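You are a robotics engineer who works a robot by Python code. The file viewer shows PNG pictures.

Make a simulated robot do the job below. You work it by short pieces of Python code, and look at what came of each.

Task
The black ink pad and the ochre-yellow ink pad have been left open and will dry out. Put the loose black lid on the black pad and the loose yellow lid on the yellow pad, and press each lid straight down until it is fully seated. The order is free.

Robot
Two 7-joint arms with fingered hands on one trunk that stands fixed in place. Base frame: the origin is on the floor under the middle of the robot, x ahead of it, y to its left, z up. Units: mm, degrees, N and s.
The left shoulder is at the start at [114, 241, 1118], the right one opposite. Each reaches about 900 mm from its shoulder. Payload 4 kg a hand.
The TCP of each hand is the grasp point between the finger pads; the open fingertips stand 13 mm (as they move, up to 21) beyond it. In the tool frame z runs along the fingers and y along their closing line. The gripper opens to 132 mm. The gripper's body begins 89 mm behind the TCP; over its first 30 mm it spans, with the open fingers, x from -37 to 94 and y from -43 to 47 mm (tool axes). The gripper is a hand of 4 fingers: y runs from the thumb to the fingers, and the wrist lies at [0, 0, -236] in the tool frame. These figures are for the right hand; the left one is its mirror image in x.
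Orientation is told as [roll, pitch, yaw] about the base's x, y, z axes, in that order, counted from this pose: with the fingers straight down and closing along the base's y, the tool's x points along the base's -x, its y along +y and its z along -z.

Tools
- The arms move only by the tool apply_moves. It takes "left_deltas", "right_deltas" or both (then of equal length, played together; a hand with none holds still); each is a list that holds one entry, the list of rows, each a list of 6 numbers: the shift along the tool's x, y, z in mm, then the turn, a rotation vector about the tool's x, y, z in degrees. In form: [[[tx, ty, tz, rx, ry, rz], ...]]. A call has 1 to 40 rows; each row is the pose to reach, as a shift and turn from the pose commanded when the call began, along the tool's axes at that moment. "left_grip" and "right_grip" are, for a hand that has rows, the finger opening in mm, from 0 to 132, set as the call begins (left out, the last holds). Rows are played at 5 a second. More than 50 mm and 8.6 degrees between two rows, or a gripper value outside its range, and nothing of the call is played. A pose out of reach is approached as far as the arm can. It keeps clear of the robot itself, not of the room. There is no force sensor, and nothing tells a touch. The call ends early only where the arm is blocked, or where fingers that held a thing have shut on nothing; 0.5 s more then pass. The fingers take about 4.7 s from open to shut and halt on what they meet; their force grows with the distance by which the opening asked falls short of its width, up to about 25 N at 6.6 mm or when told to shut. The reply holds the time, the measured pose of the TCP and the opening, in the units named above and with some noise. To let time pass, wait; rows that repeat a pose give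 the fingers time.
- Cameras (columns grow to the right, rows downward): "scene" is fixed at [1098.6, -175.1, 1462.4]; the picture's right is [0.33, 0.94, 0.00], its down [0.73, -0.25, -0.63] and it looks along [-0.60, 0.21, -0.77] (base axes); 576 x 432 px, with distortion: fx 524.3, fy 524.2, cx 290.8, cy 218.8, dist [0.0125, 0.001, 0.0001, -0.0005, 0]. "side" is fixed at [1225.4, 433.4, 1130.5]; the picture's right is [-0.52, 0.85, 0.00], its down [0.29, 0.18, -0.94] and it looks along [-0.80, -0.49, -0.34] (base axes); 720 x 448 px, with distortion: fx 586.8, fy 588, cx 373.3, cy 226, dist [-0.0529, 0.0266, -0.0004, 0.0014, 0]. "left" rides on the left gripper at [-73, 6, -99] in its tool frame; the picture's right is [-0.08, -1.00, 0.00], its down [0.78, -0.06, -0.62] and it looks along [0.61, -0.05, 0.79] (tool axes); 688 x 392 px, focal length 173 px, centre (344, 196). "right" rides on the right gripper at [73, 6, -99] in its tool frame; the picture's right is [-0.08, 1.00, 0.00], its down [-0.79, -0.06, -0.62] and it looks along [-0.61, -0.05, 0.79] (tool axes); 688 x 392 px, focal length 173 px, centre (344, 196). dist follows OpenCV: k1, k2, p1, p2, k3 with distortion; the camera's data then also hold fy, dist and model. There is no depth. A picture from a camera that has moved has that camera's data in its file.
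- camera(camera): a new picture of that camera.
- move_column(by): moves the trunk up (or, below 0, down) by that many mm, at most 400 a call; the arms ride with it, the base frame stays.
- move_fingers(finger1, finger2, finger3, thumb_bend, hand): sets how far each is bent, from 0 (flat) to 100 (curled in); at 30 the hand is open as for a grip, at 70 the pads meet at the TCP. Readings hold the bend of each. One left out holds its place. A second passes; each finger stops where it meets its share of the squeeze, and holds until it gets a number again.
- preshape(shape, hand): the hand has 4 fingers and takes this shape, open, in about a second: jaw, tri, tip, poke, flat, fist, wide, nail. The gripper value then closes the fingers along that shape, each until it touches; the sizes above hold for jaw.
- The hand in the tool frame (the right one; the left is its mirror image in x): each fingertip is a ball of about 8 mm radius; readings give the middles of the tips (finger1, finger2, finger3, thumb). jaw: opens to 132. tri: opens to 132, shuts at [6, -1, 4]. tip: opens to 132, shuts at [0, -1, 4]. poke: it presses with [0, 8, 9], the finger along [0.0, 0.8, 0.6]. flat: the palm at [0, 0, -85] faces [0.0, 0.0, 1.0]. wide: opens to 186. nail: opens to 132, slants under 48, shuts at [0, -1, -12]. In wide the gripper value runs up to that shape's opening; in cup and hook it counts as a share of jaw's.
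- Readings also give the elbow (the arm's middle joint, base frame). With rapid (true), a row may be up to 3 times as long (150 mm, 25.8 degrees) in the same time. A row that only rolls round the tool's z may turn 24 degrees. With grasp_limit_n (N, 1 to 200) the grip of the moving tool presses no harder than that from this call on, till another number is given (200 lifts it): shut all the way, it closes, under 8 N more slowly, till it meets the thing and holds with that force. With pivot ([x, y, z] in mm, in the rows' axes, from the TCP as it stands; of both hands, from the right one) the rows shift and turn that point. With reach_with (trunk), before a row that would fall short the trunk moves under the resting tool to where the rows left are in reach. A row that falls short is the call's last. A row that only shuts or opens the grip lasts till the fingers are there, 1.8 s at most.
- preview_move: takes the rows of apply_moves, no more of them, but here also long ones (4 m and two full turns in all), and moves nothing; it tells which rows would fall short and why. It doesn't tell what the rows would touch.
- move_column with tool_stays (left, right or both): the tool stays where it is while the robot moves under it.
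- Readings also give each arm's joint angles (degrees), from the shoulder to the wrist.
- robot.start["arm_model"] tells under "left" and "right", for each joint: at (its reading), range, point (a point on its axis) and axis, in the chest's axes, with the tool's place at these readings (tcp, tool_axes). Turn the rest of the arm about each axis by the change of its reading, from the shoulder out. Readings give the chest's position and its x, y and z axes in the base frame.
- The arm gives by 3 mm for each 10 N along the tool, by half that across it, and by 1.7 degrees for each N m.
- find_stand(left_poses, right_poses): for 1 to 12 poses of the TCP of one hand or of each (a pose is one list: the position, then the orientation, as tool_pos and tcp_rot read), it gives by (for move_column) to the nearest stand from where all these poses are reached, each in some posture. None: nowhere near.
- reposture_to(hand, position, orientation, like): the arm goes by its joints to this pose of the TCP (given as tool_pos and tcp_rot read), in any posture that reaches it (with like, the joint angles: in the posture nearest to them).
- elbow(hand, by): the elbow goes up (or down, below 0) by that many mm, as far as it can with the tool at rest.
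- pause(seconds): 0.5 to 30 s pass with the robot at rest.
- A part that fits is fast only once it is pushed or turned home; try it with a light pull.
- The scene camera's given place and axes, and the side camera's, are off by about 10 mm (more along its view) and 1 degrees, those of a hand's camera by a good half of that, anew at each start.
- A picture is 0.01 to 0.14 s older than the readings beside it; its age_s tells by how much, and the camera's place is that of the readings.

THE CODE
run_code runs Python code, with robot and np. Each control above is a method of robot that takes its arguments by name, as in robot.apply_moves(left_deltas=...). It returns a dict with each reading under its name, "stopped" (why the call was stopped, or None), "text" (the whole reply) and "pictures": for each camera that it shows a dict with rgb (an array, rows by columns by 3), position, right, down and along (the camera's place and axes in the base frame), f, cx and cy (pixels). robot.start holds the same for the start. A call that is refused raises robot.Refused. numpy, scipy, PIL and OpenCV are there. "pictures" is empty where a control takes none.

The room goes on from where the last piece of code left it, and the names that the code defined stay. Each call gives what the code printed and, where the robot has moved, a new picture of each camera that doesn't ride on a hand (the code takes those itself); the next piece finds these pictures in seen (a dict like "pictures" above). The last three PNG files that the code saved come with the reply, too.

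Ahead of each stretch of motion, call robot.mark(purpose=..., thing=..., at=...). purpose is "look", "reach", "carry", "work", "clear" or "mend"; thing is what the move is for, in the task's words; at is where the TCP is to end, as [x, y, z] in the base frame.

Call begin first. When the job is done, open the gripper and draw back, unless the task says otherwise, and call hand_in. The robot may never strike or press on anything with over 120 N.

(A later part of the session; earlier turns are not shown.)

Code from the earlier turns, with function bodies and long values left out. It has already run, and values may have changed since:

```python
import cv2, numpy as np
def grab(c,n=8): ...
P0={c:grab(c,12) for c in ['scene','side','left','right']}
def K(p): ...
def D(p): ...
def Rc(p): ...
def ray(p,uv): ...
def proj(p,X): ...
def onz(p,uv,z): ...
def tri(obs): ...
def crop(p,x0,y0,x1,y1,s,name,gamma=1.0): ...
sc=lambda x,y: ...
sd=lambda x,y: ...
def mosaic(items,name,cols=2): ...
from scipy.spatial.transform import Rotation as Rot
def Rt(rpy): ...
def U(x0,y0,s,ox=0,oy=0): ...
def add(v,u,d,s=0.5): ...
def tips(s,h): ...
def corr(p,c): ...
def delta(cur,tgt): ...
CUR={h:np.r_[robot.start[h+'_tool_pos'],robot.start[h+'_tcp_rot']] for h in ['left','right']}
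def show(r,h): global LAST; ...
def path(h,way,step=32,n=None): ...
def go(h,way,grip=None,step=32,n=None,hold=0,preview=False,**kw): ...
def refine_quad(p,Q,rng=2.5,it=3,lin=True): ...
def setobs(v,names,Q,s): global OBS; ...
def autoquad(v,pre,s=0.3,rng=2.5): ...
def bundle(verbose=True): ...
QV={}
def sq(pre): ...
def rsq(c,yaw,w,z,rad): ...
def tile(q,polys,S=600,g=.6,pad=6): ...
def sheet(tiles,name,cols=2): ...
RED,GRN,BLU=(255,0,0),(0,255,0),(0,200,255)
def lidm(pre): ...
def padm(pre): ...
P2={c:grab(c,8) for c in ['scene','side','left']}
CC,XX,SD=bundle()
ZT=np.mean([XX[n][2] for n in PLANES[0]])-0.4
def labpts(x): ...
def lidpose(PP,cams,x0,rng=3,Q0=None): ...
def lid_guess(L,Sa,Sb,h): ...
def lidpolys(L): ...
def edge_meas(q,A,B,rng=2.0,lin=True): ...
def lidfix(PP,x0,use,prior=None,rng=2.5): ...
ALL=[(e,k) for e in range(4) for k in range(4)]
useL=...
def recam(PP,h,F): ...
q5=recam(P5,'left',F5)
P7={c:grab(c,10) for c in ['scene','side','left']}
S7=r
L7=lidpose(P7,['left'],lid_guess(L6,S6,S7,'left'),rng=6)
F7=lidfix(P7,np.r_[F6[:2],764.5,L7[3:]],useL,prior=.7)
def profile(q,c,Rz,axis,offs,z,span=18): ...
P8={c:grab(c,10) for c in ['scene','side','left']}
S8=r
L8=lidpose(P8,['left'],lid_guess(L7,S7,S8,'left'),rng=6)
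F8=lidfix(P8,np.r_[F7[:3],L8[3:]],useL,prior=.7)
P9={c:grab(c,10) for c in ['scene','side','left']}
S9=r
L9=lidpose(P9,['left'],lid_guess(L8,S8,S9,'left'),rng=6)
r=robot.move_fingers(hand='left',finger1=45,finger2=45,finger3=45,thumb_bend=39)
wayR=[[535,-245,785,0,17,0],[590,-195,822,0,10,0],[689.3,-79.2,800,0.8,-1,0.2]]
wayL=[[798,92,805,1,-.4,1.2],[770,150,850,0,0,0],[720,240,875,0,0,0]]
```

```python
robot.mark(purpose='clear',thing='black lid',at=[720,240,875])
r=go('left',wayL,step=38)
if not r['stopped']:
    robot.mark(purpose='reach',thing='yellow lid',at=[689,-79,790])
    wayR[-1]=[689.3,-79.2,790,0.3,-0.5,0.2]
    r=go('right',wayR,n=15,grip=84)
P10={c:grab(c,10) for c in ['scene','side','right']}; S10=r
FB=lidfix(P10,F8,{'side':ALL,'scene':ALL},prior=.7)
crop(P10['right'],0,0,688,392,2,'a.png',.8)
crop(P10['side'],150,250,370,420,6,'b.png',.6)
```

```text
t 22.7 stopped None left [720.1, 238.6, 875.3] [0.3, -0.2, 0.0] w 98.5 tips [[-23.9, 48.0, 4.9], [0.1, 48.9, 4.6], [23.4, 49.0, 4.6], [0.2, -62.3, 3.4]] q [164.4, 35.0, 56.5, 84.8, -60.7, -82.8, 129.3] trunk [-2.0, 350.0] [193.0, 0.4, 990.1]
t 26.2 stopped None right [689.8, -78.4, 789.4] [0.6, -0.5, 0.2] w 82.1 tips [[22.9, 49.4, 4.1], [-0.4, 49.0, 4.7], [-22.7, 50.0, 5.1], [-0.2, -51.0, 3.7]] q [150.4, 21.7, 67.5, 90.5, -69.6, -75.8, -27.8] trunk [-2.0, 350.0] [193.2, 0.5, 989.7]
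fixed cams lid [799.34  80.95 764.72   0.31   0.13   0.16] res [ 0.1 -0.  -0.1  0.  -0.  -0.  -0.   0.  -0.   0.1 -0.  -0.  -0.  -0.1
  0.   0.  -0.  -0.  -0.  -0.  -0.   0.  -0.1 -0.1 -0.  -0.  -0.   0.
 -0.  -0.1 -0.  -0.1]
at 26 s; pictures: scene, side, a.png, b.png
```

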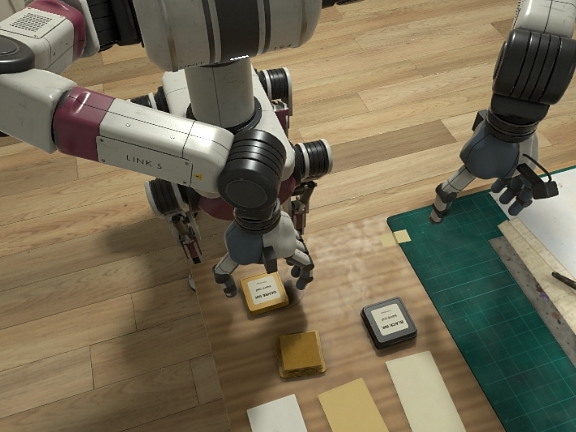

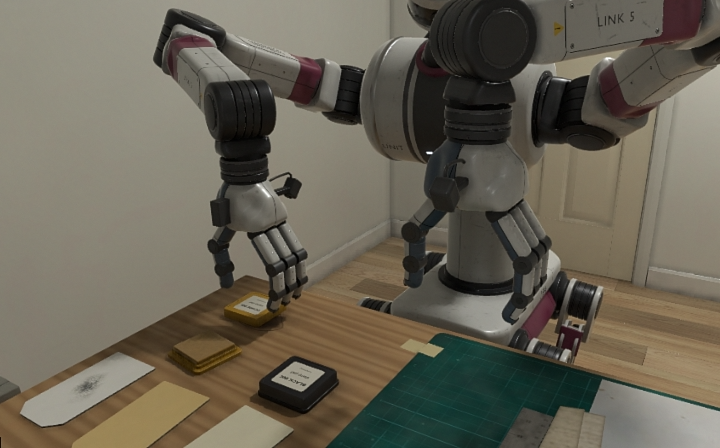

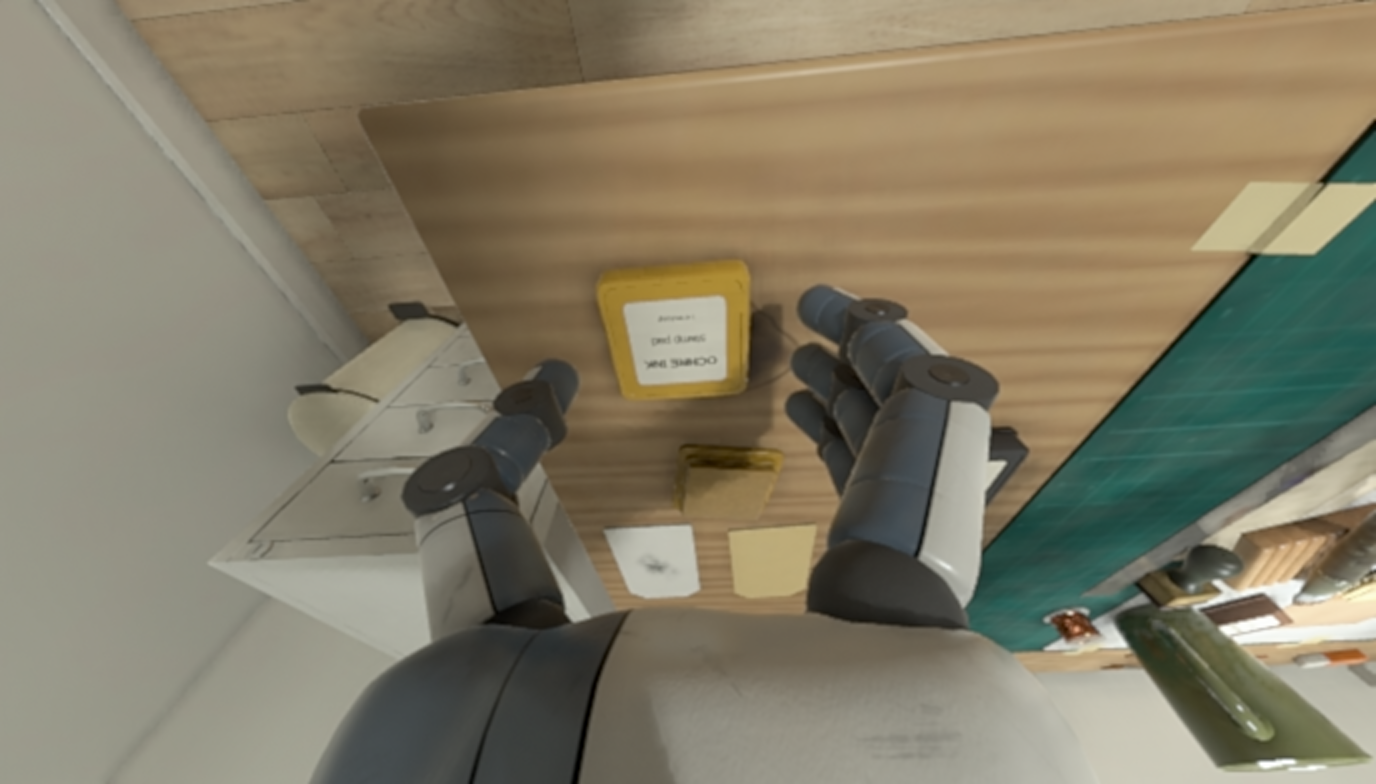

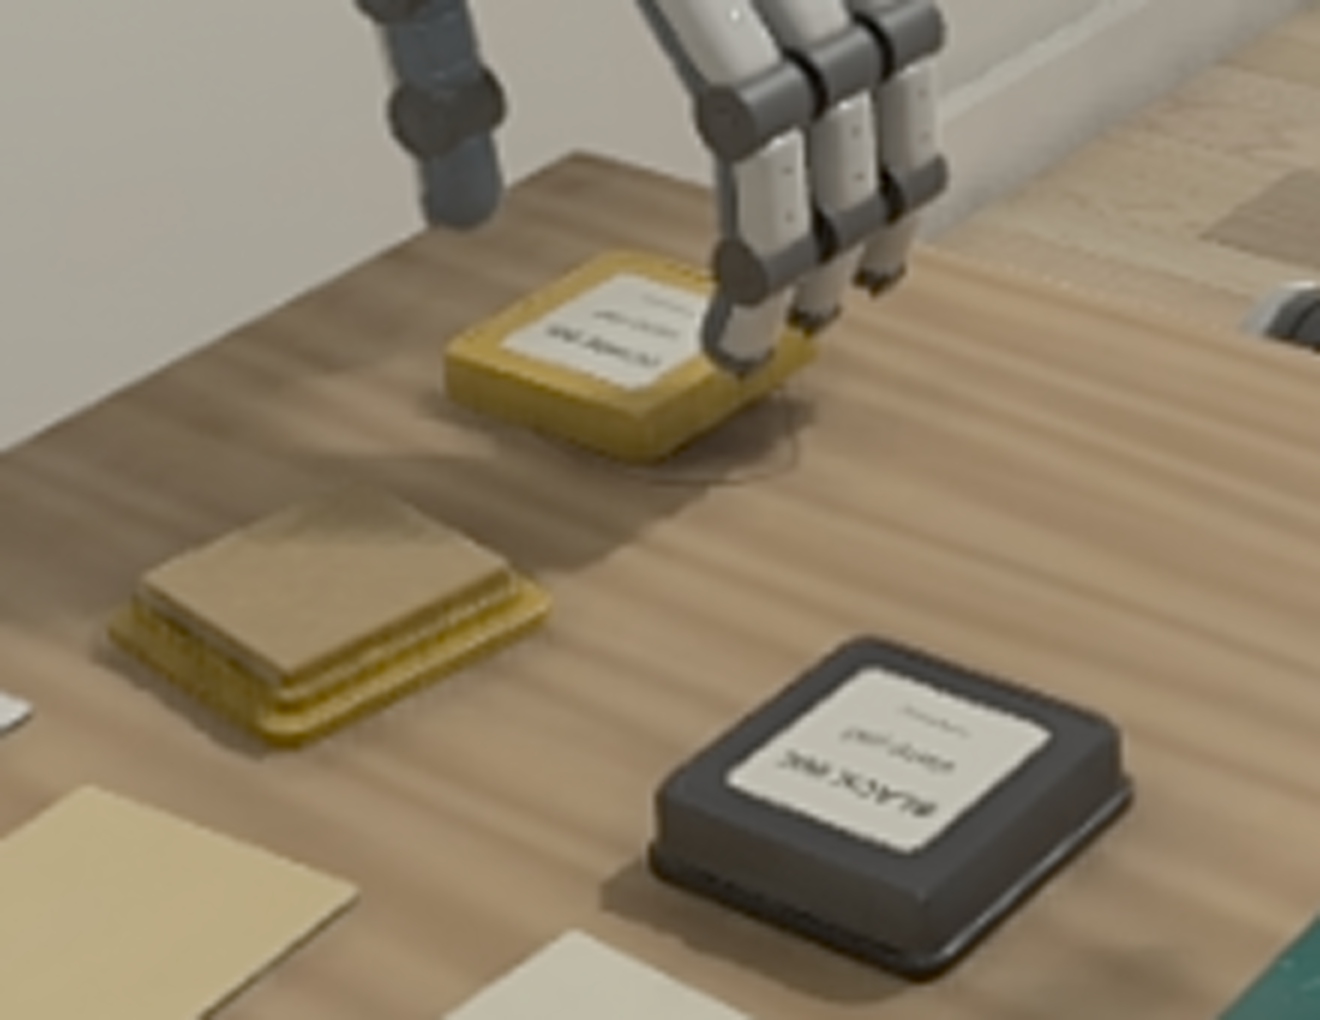

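```python
qr=corr(P10['right'],CC['right'])
print('tips pred right cam x2',proj(qr,tips(S10,'right'))*2+.5)
print('tips pred side',(proj(corr(P10['side'],CC['side']),tips(S10,'right'))-[150,250]+.5)*6)
u=U(0,0,2)
Y10=lidpose(P10,['right'],np.r_[sq('yl')[0],0,0,0],Q0={'right':[u(622,303),u(725,295),u(727,379),u(638,386)]})
YF0=lidfix(P0,np.r_[sq('yl')[0],0,0,0],{'side':ALL,'scene':ALL},prior=0.7)
q10=recam(P10,'right',YF0)
def padpolys(c,y): return [(rsq(c,y,66.3,ZT,6),RED),(rsq(c,y,66.3,ZT+4,6),GRN),(rsq(c,y,52,ZT+12.2,.5),BLU)]
YP=sq('yp')[0]; yy=-9.7
qs=[corr(P10['scene'],CC['scene']),corr(P10['side'],CC['side']),q10,q5,QV['l1'],corr(P2['left'],CC['left'])]
sheet([tile(q,padpolys(YP,yy),660,pad=5,g=.7) for q in qs[:4]],'a.png',2)
# edge yaw measures
def edge_world(q,c,y,w,z,e,rng=1.5):
    Q=np.array([[-1,-1,0],[-1,1,0],[1,1,0],[1,-1,0]])*w/2@Rot.from_euler('z',y,degrees=True).as_matrix().T+[c[0],c[1],z]
    A,B=Q[e],Q[(e+1)%4]; t=(B-A)/np.linalg.norm(B-A); n=np.array([-t[1],t[0],0]); us=[];os=[]
    for lo in np.linspace(.13,.72,6):
        m,_,_=edge_meas(q,A+lo*(B-A),A+(lo+.15)*(B-A),rng,lin=False); X=onz(q,m,z); us.append((X-A)@t); os.append((X-A)@n)
    k=np.polyfit(us,os,1); return round(y+np.degrees(k[0]),2),round(np.mean(os),2),round(np.std(os-np.polyval(k,us)),2)
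for nm,q,w,z,es in [('side',qs[1],66.3,ZT,[1,2]),('sideF',qs[1],52,ZT+12.2,[1,2]),('scene',qs[0],66.3,ZT,[2,3]),('sceneT',qs[0],66.3,ZT+4,[0,1]),('l5',q5,66.3,ZT,[1]),('l5F',q5,52,ZT+12.2,[1,2]),('r10',q10,66.3,ZT,[0])]:
    for e in es: print(nm,e,edge_world(q,YP,yy,w,z,e))
```

```text
tips pred right cam x2 [[812.88 313.45]
 [802.83 368.96]
 [798.5  411.72]
 [547.94 386.38]]
tips pred side [[860.88 240.16]
 [793.13 281.45]
 [730.19 323.52]
 [457.86 183.44]]
['right'] lid [689.98 -77.85 759.97  -0.84   0.5   -0.29] rms 0.02
fixed cams lid [689.15 -79.72 760.25   0.29  -0.     0.06] res [ 0.  -0.1 -0.1  0.1 -0.1 -0.  -0.1  0.1  0.1 -0.1 -0.   0.1 -0.  -0.
  0.  -0.   0.  -0.1 -0.  -0.   0.  -0.1 -0.1 -0.1 -0.1  0.  -0.1 -0.
 -0.1 -0.  -0.1 -0.1]
cam shift [-1.98 -0.38 -0.84  0.02 -0.03 -0.01]
side 1 (np.float64(-10.4), np.float64(0.53), np.float64(0.08))
side 2 (np.float64(-10.89), np.float64(0.05), np.float64(0.16))
sideF 1 (np.float64(-9.63), np.float64(-0.48), np.float64(0.02))
sideF 2 (np.float64(-9.91), np.float64(-0.81), np.float64(0.03))
scene 2 (np.float64(-10.21), np.float64(0.25), np.float64(0.17))
scene 3 (np.float64(-10.86), np.float64(0.21), np.float64(0.79))
sceneT 0 (np.float64(-9.19), np.float64(-1.99), np.float64(0.41))
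sceneT 1 (np.float64(-9.92), np.float64(-1.09), np.float64(0.92))
l5 1 (np.float64(-9.51), np.float64(-0.05), np.float64(0.02))
l5F 1 (np.float64(-9.39), np.float64(-0.18), np.float64(0.1))
l5F 2 (np.float64(-9.62), np.float64(0.69), np.float64(0.34))
r10 0 (np.float64(-13.98), np.float64(-0.95), np.float64(0.62))
at 26 s; pictures: a.png
```

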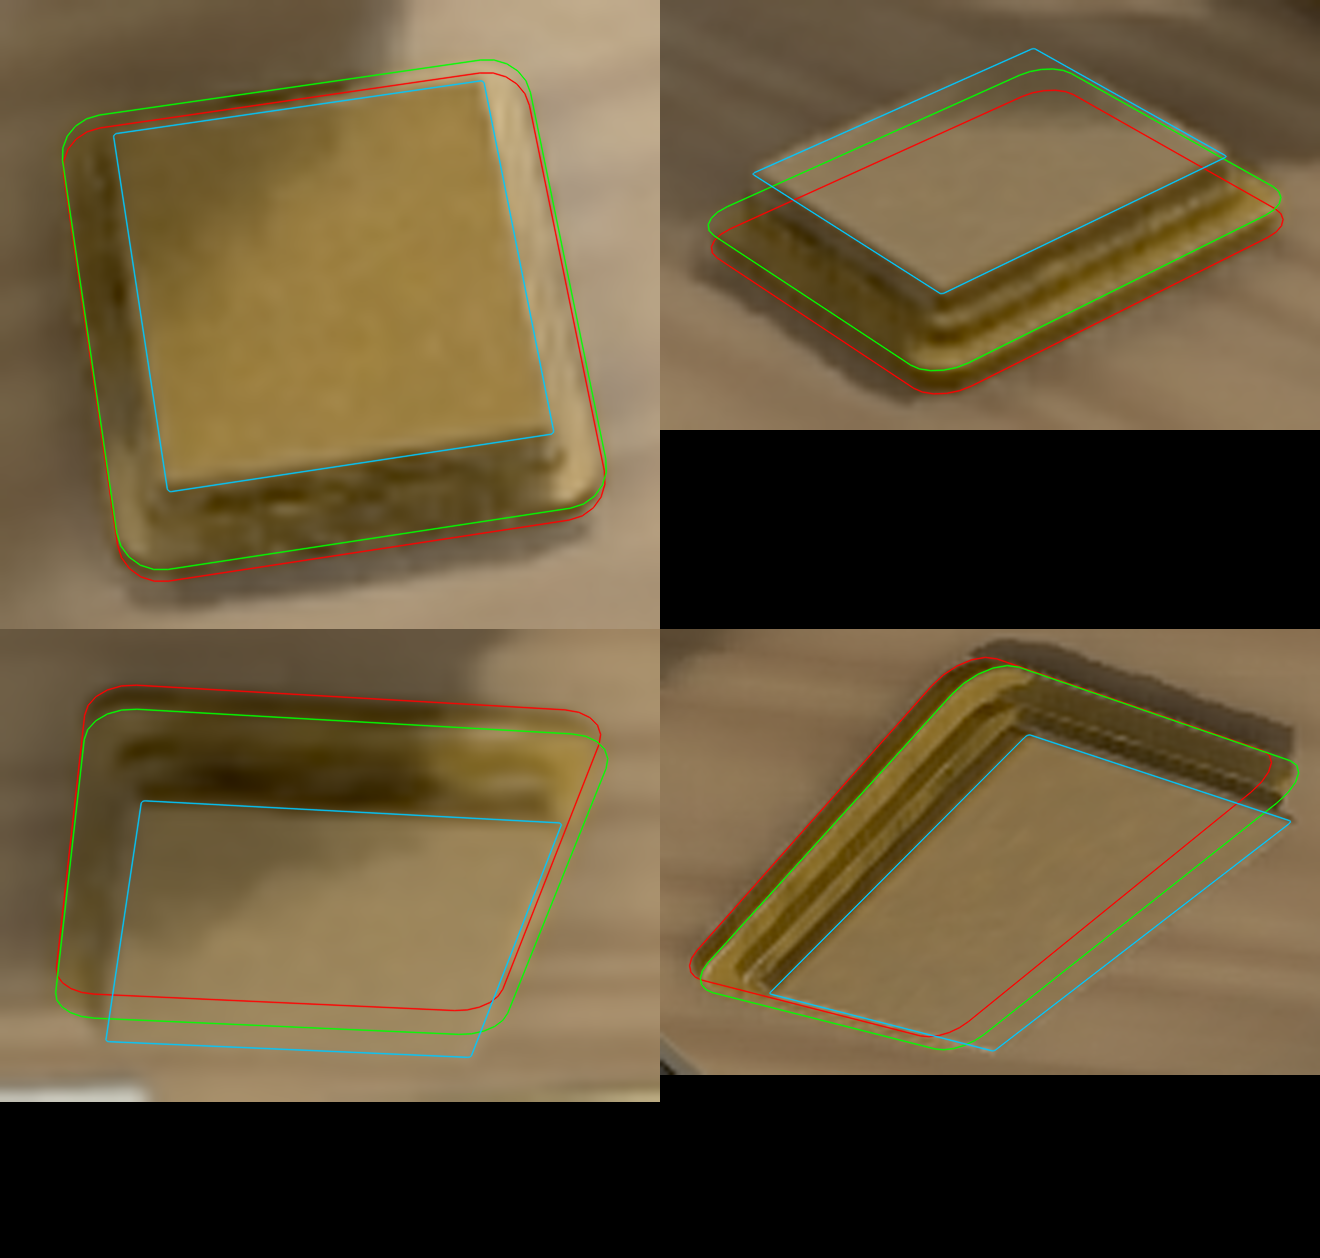

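```python
robot.mark(purpose='reach',thing='yellow lid',at=[689,-80,765])
r=go('right',[[689.0,-80.4,764.8,-0.2,-0.1,0.1]],n=5)
P11={c:grab(c,8) for c in ['scene','side','right']}; S11=r
print(tips(r,'right'))
if abs(r['right_tool_pos'][2]-764.4)<1.3 and not r['stopped']:
    r=robot.apply_moves(right_deltas=[[[0]*6]],right_grip=0,grasp_limit_n=15); show(r,'right')
P12={c:grab(c,8) for c in ['scene','side','right']}; S12=r
mosaic([(P11['side'],205,275,100,70,7,.6),(P11['right'],250,110,175,122,4,.7),(P12['side'],205,275,100,70,7,.6),(P12['right'],250,110,175,122,4,.7)],'c.png',2)
```

```text
t 27.7 stopped None right [688.7, -79.7, 764.7] [0.1, -0.1, 0.2] w 82.2 tips [[22.9, 49.4, 4.1], [-0.4, 49.0, 4.7], [-22.7, 50.0, 5.1], [-0.2, -51.0, 3.7]] q [148.0, 21.6, 66.9, 90.8, -72.0, -74.6, -27.1] trunk [-2.0, 350.0] [192.9, 0.4, 990.0]
[[ 665.63  -30.37  760.65]
 [ 688.94  -30.69  760.09]
 [ 711.23  -29.61  759.73]
 [ 689.08 -130.69  760.91]]
t 29.7 stopped None right [688.7, -79.5, 764.9] [0.1, -0.2, 0.2] w 58.1 tips [[22.2, 37.3, 4.7], [-0.1, 37.4, 5.5], [-22.5, 35.8, 4.8], [0.0, -38.5, 3.4]] q [148.0, 21.6, 66.9, 90.9, -71.9, -74.6, -27.0] trunk [-2.0, 350.0] [192.9, 0.4, 989.9]
at 30 s; pictures: scene, side, c.png
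```

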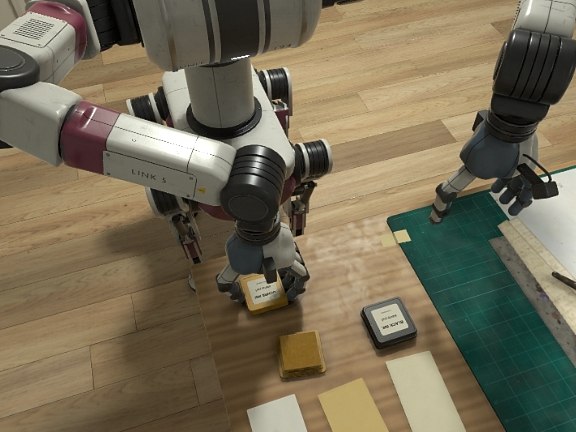

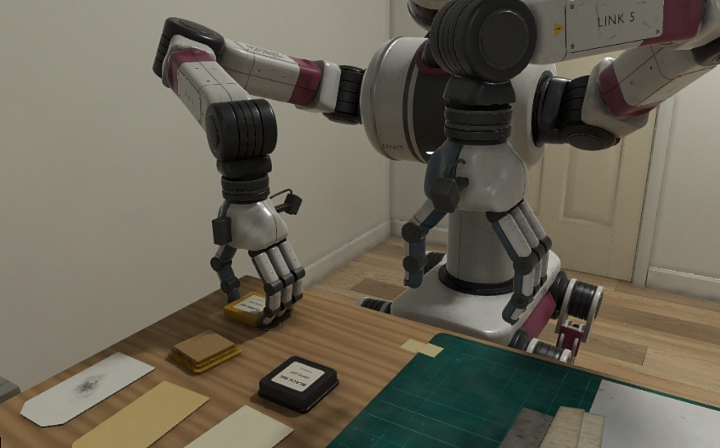

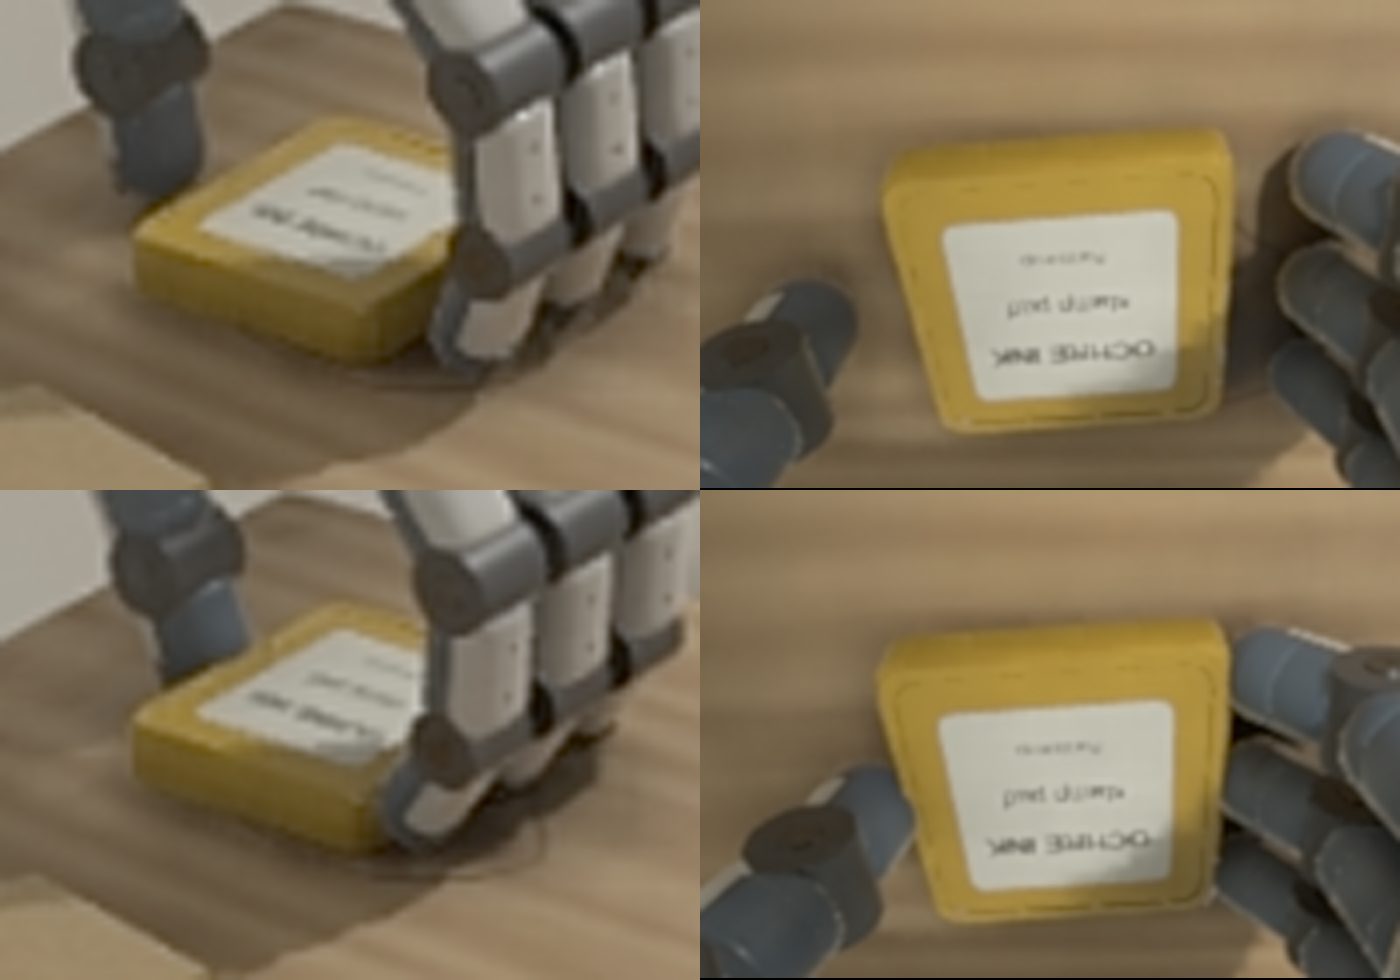

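```python
u=U(250,110,4,700,0); Y11=lidpose(P11,['right'],YF0,Q0={'right':[u(940,226),u(1180,209),u(1177,389),u(979,402)]})
u=U(250,110,4,700,490); Y12=lidpose(P12,['right'],YF0,Q0={'right':[u(935,716),u(1175,699),u(1173,879),u(975,892)]})
Lg=np.r_[YF0[:3],0,0,0.1]+(Y12-Y11); print(Lg)
dy=-9.7-Lg[5]
off=Rot.from_euler('z',dy,degrees=True).apply(CUR['right'][:3]-Lg[:3])
tgt=np.r_[802.8+off[0],-59.0+off[1],CUR['right'][2]+18,CUR['right'][3]-Lg[3],CUR['right'][4]-Lg[4],CUR['right'][5]+dy]; print(tgt)
assert np.abs(Lg[3:]).max()<2
robot.mark(purpose='carry',thing='yellow lid',at=[803,-60,769])
c0=CUR['right']
r=go('right',[[692,-80,783,c0[3],c0[4],c0[5]],[742,-71,795,tgt[3],tgt[4],-5],tgt],step=24)
P13={c:grab(c,10) for c in ['scene','side','right']}; S13=r
Y13=lidpose(P13,['right'],lid_guess(Y12,S12,S13,'right'),rng=5)
g=lid_guess(Lg,S12,S13,'right'); print(g)
pl=lidpolys(g)+padpolys(YP,yy)
sheet([tile(corr(P13[c],CC[c]),[(a,b if k else None) for a,b in pl],480,pad=12) for k in (0,1) for c in ['scene','side','right']],'a.png',3)
```

```text
['right'] lid [690.78 -78.89 760.69  -0.01   0.39   0.06] rms 0.1
['right'] lid [690.6  -79.44 760.94  -0.43   0.29  -0.48] rms 0.06
[688.96 -80.27 760.49  -0.42  -0.1   -0.45]
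[802.82 -59.13 782.8    0.22   0.    -9.15]
t 32.0 stopped None right [801.5, -58.8, 781.6] [0.1, 0.1, -9.0] w 57.8 tips [[22.2, 37.3, 4.7], [-0.2, 36.2, 4.8], [-22.5, 35.8, 4.8], [0.0, -38.5, 3.4]] q [142.0, 5.7, 68.0, 51.1, -66.6, -82.7, -39.6] trunk [-2.0, 350.0] [193.0, 0.4, 990.1]
['right'] lid [802.76 -58.71 778.44  -0.97   0.82  -9.95] rms 0.14
[801.61 -59.6  777.19  -0.43   0.2   -9.65]
at 32 s; pictures: scene, side, a.png
```

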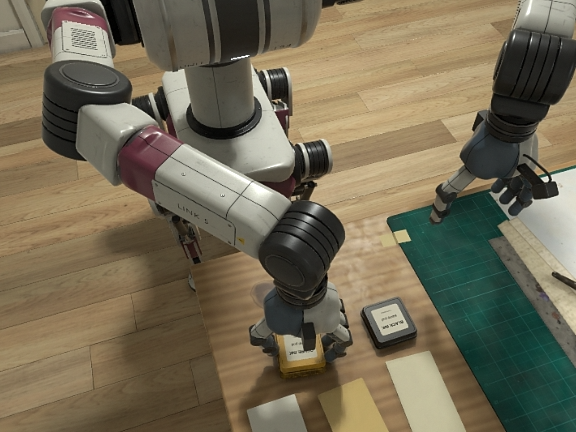

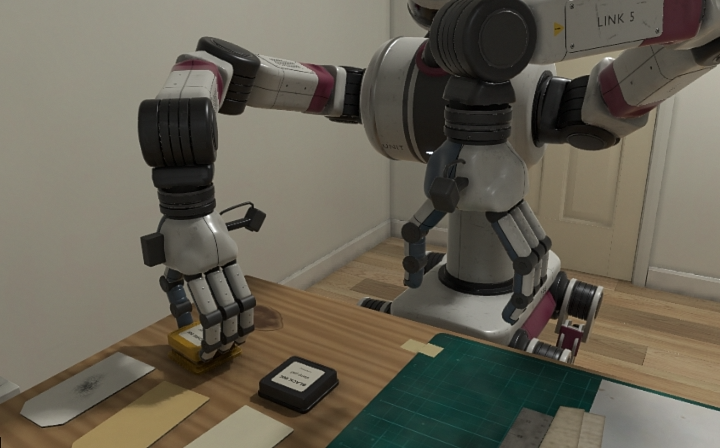

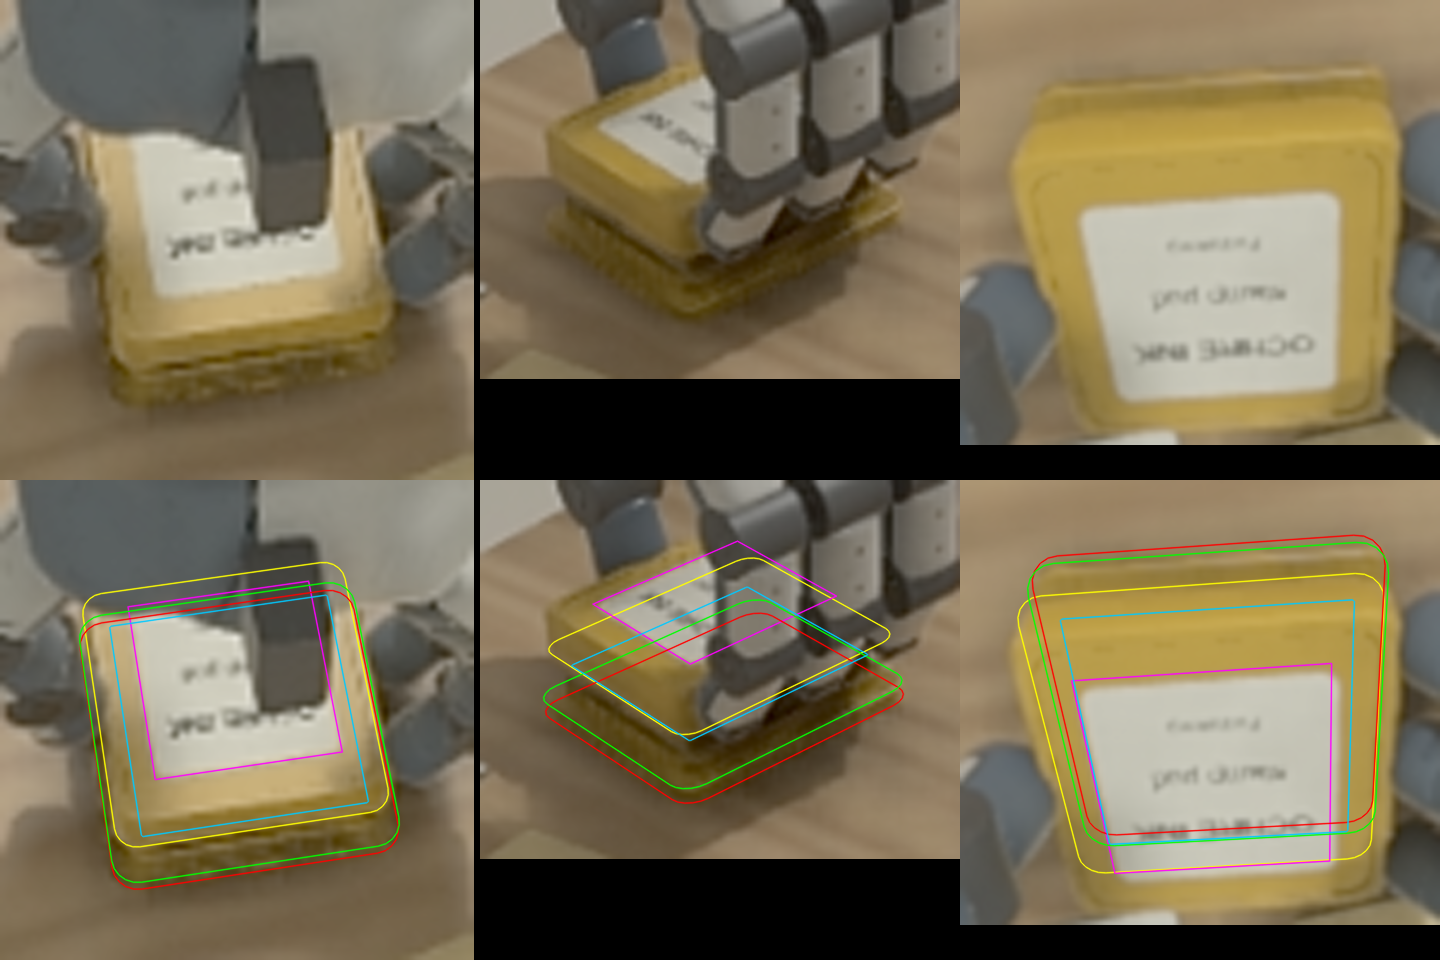

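```python
useR={'side':[(2,0),(2,1),(2,2),(2,3),(3,0),(3,1),(3,2)],'scene':[(1,3),(2,0),(2,1),(2,2),(2,3),(3,0),(3,1),(3,2),(3,3)]}
F13=lidfix(P13,np.r_[g[:3],-.7,.4,-9.85],useR,prior=.4)
q13=recam(P13,'right',F13)
pl=lidpolys(F13)+padpolys(YP,yy)
sheet([tile(q13,pl,700,pad=8),tile(corr(P13['side'],CC['side']),pl,700,pad=6)],'a.png',2)
print(YP)
```

```text
fixed cams lid [801.37 -59.27 776.96  -0.62   0.54  -9.57] res [-0.  -0.   0.   0.1 -0.1  0.   0.1 -0.  -0.2 -0.   0.1 -0.  -0.   0.
  0.  -0.1]
cam shift [-1.01 -1.87  0.26  0.   -0.07  0.1 ]
[802.74 -59.09 760.93]
at 32 s; pictures: a.png
```

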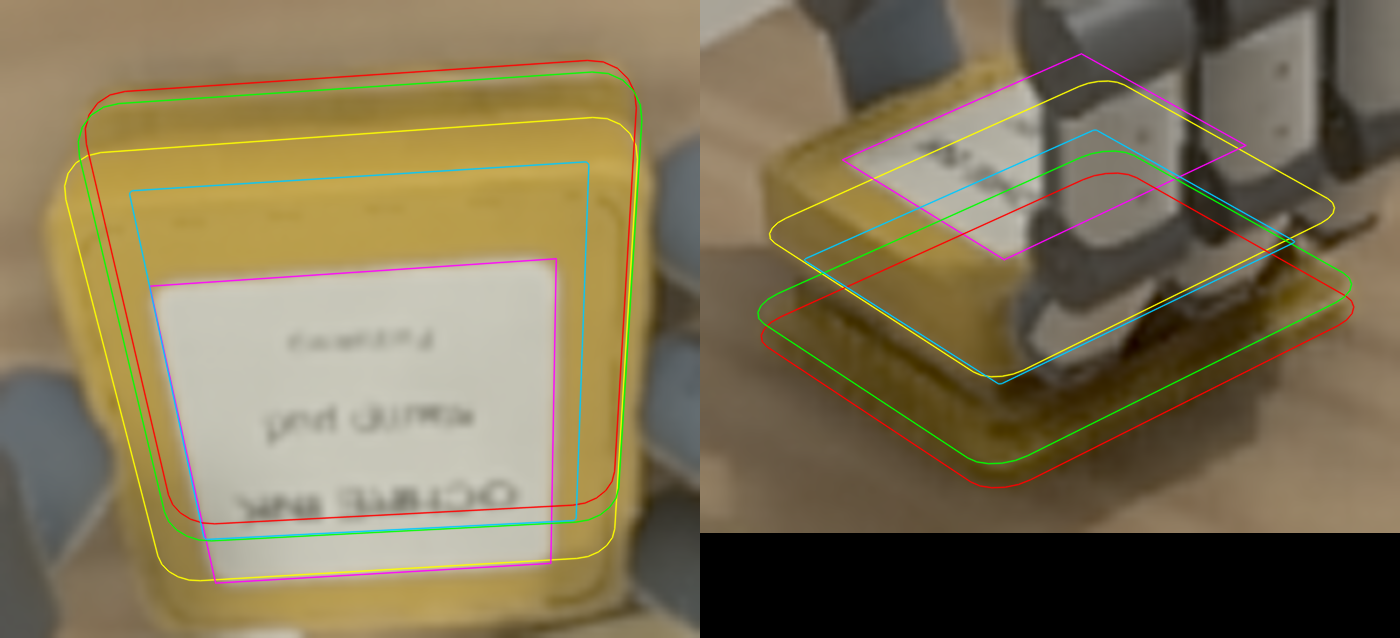

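```python
t=CUR['right']+[1.2,0.2,0,0.7,-0.4,0]; z0=t[2]
def atz(z): k=t.copy(); k[2]=z; return k
r=go('right',[atz(z0-4),atz(z0-11.5)],n=5)
P14={c:grab(c,10) for c in ['scene','side','right']}; S14=r
Y14=lidpose(P14,['right'],lid_guess(Y13,S13,S14,'right'),rng=5)
F14=lidfix(P14,lid_guess(F13,S13,S14,'right'),useR,prior=.4)
pl=lidpolys(F14)+padpolys(YP,yy)
sheet([tile(corr(P14[c],CC[c]),[(a,b if k else None) for a,b in pl],480,pad=12) for k in (0,1) for c in ['scene','side','right']],'a.png',3)
print(CUR['right'])
```

```text
t 33.3 stopped None right [803.7, -58.6, 768.1] [1.1, -0.2, -8.9] w 57.8 tips [[23.5, 36.7, 5.3], [-0.2, 36.2, 4.8], [-22.5, 35.8, 4.8], [0.0, -38.5, 3.4]] q [141.1, 6.3, 67.6, 52.0, -66.7, -80.6, -39.5] trunk [-2.0, 350.0] [193.1, 0.4, 990.1]
['right'] lid [802.79 -58.99 768.12  -0.08   0.36  -9.26] rms 0.05
fixed cams lid [802.66 -58.64 765.88   0.26   0.41  -9.22] res [ 0.1  0.1 -0.   0.1 -0.   0.1  0.  -0.1 -0.2 -0.  -0.   0.  -0.1 -0.1
  0.   0. ]
[804.02 -58.93 771.3    0.92  -0.4   -9.15]
at 33 s; pictures: scene, side, a.png
```

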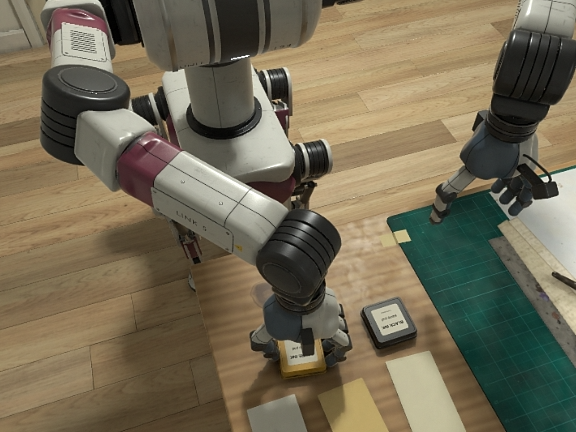

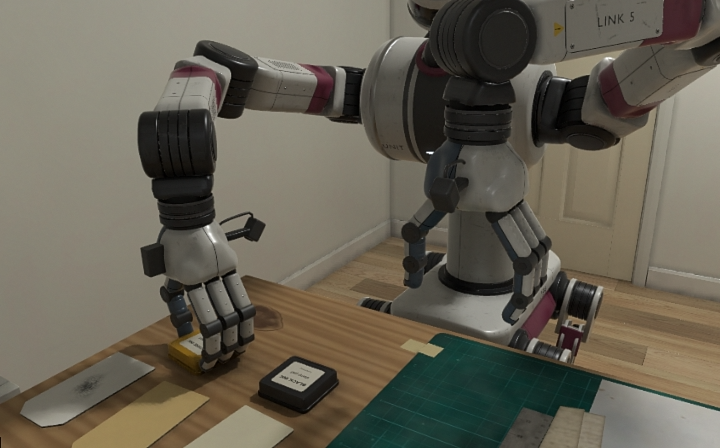

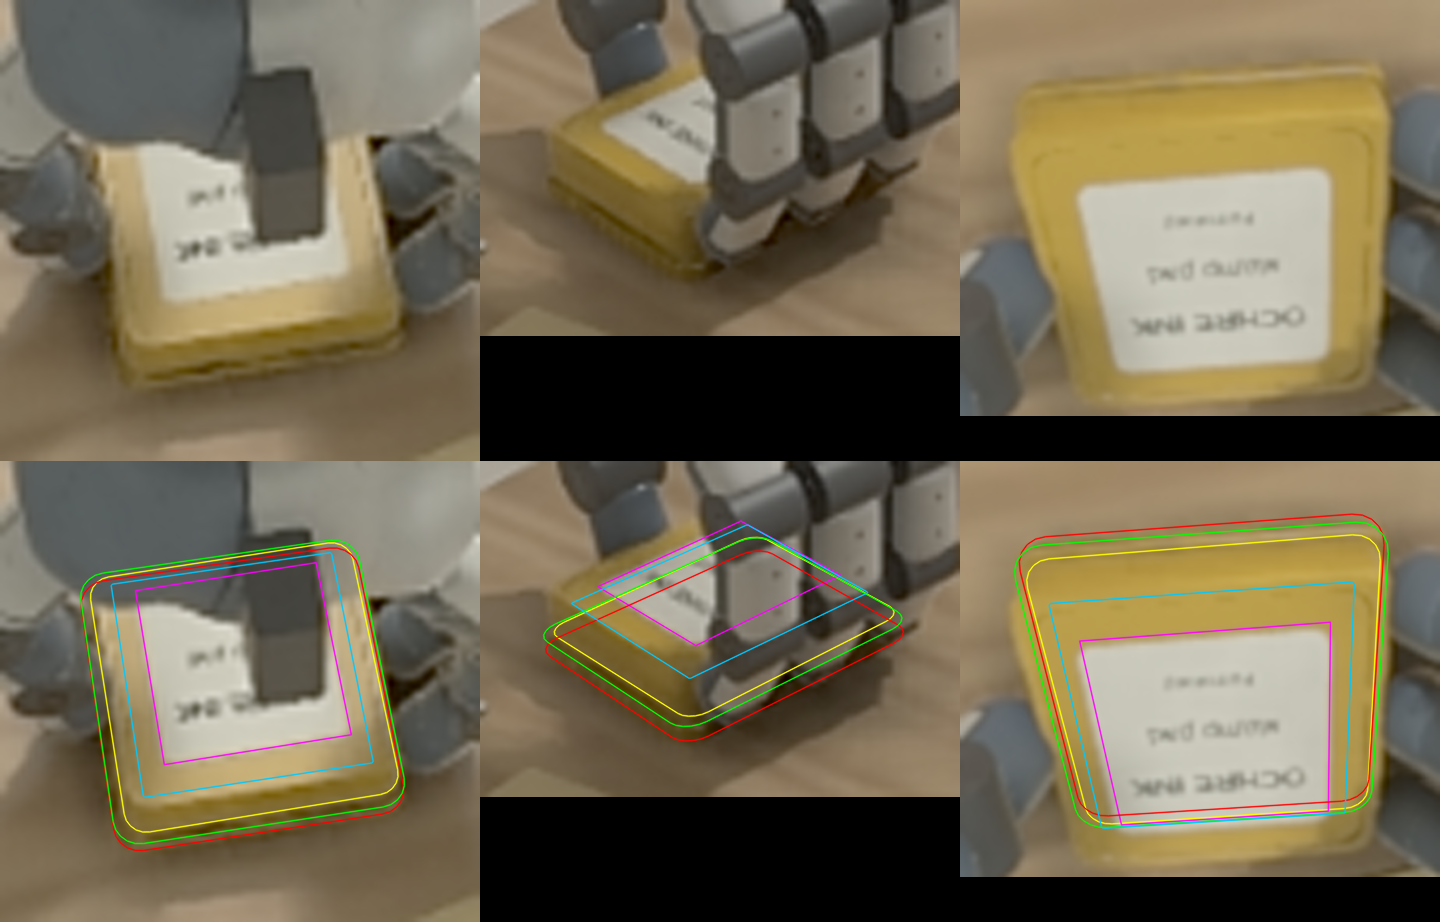

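```python
robot.mark(purpose='work',thing='yellow lid',at=[803,-59,767])
r=go('right',[atz(760)],n=5,hold=1)
P15={c:grab(c,10) for c in ['scene','side','right']}; S15=r
Y15=lidpose(P15,['right'],lid_guess(Y14,S14,S15,'right'),rng=6)
F15=lidfix(P15,np.r_[F14[:2],764.7,F14[3:]],useR,prior=.4)
mosaic([(P14['side'],160,320,90,62,10,.6),(P15['side'],160,320,90,62,10,.6)],'b.png',1)
```

```text
t 34.7 stopped None right [802.8, -59.0, 765.2] [1.0, -0.4, -9.0] w 57.5 tips [[23.5, 36.7, 5.3], [-0.2, 36.2, 4.8], [-22.5, 35.8, 4.8], [0.0, -38.5, 3.4]] q [140.6, 6.2, 67.2, 52.0, -66.8, -79.9, -39.4] trunk [-2.0, 350.0] [192.3, 0.9, 992.3]
['right'] lid [804.29 -58.42 767.27  -0.72   0.44  -9.72] rms 0.15
fixed cams lid [802.67 -58.62 765.68   0.17   0.54  -9.07] res [ 0.1  0.1 -0.   0.  -0.   0.1  0.  -0.1 -0.1 -0.2  0.1  0.  -0.1 -0.1
  0.  -0. ]
at 35 s; pictures: scene, side, b.png
```

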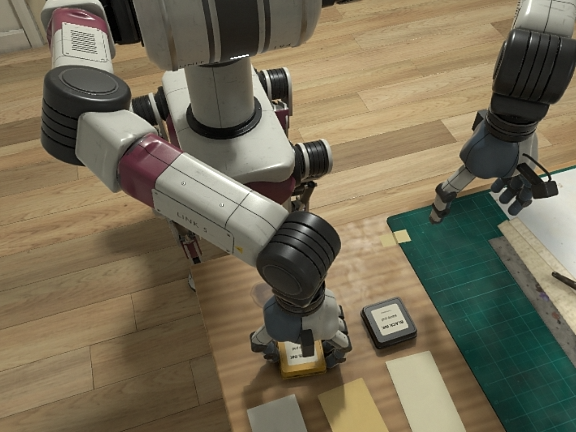

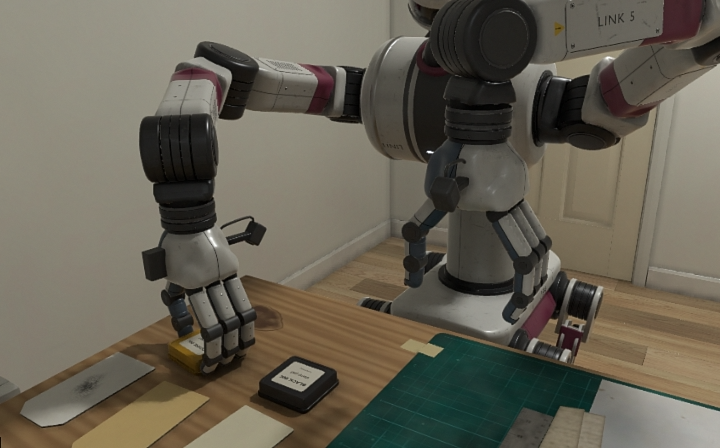

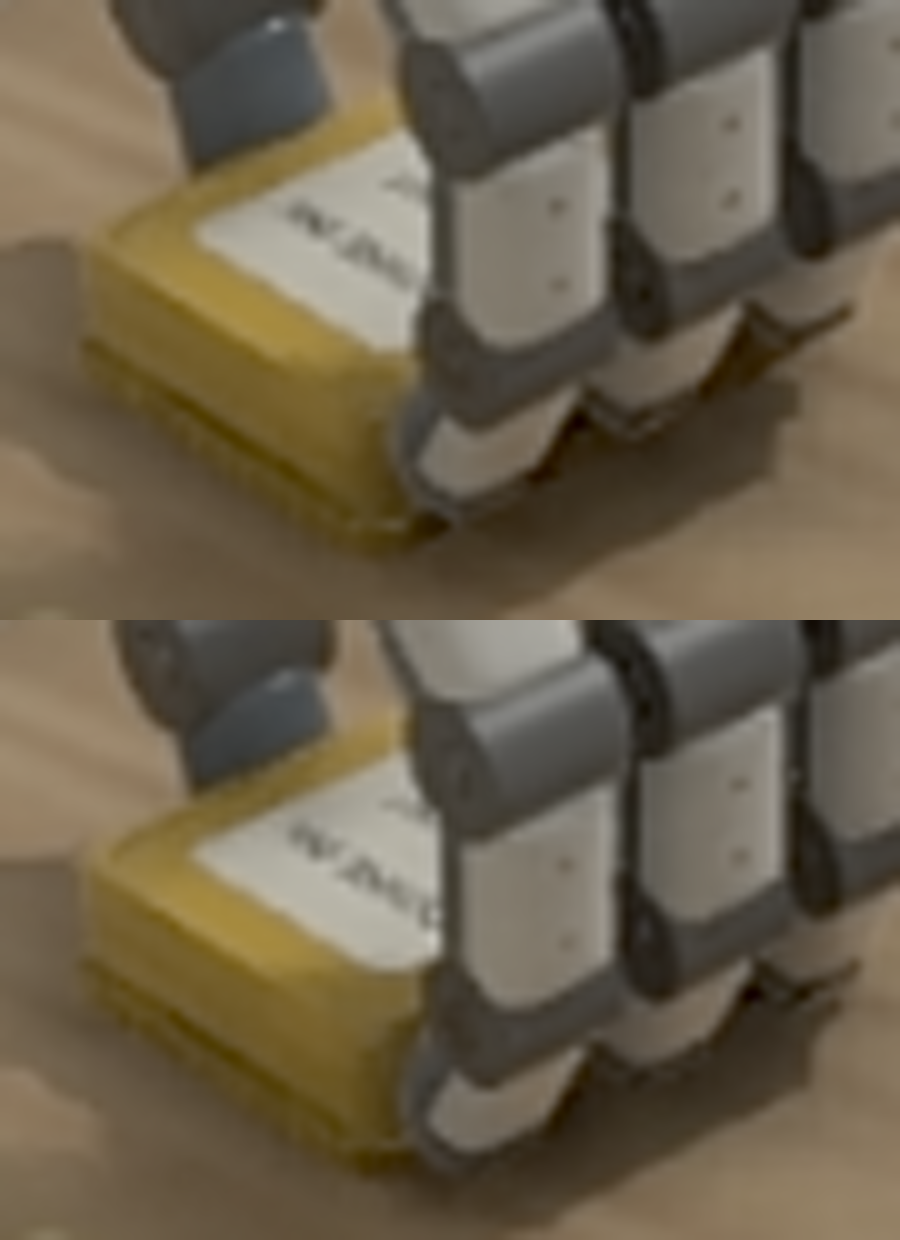

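```python
robot.mark(purpose='reach',thing='yellow lid',at=[803,-59,788])
def rows(h,ps,**kw):
    r=robot.apply_moves(**{h+'_deltas':[[delta(CUR[h],p) for p in ps]]},**kw); CUR[h]=np.array(ps[-1],float); show(r,h)
    if r['stopped']: print(r['text'])
    return r
r=rows('right',[atz(764),atz(766),atz(767)],right_grip=74,grasp_limit_n=200)
assert r['right_width']>68
r=go('right',[atz(791)],n=3)
P16={c:grab(c,10) for c in ['scene','side','right']}; S16=r
r=rows('right',[atz(791)],right_grip=0)
P17={c:grab(c,10) for c in ['scene','side','right']}; S17=r
print(tips(r,'right'))
mosaic([(P16['side'],160,310,90,72,7,.6),(P16['right'],250,110,175,126,4,.7),(P17['side'],160,310,90,72,7,.6),(P17['right'],250,110,175,126,4,.7)],'c.png',2)
```

```text
t 35.8 stopped None right [805.2, -58.3, 766.4] [1.0, -0.2, -9.0] w 73.1 tips [[23.3, 44.8, 5.9], [-0.1, 44.0, 5.4], [-23.3, 43.8, 5.6], [-0.1, -47.0, 3.8]] q [140.9, 6.1, 67.1, 51.7, -66.5, -80.2, -39.7] trunk [-2.0, 350.0] [193.0, 0.6, 990.5]
t 36.8 stopped None right [803.8, -57.1, 789.2] [1.0, -0.2, -9.0] w 73.6 tips [[23.3, 44.8, 5.9], [0.5, 45.0, 4.2], [-23.8, 44.8, 6.2], [-0.1, -47.0, 3.8]] q [142.2, 6.1, 69.4, 50.9, -67.0, -83.1, -39.8] trunk [-2.0, 350.0] [193.4, 0.5, 990.1]
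t 40.1 stopped None right [803.7, -57.1, 789.2] [1.0, -0.2, -9.0] w 0.1 tips [[22.9, 3.5, 4.4], [0.4, 6.2, 5.5], [-22.8, 3.0, 4.5], [0.3, -8.0, 2.3]] q [142.2, 6.1, 69.4, 50.9, -67.0, -83.0, -39.9] trunk [-2.0, 350.0] [193.1, 0.6, 990.2]
[[781.66 -49.99 784.78]
 [804.31 -50.82 783.81]
 [826.72 -57.63 784.83]
 [802.17 -64.92 786.76]]
at 40 s; pictures: scene, side, c.png
```

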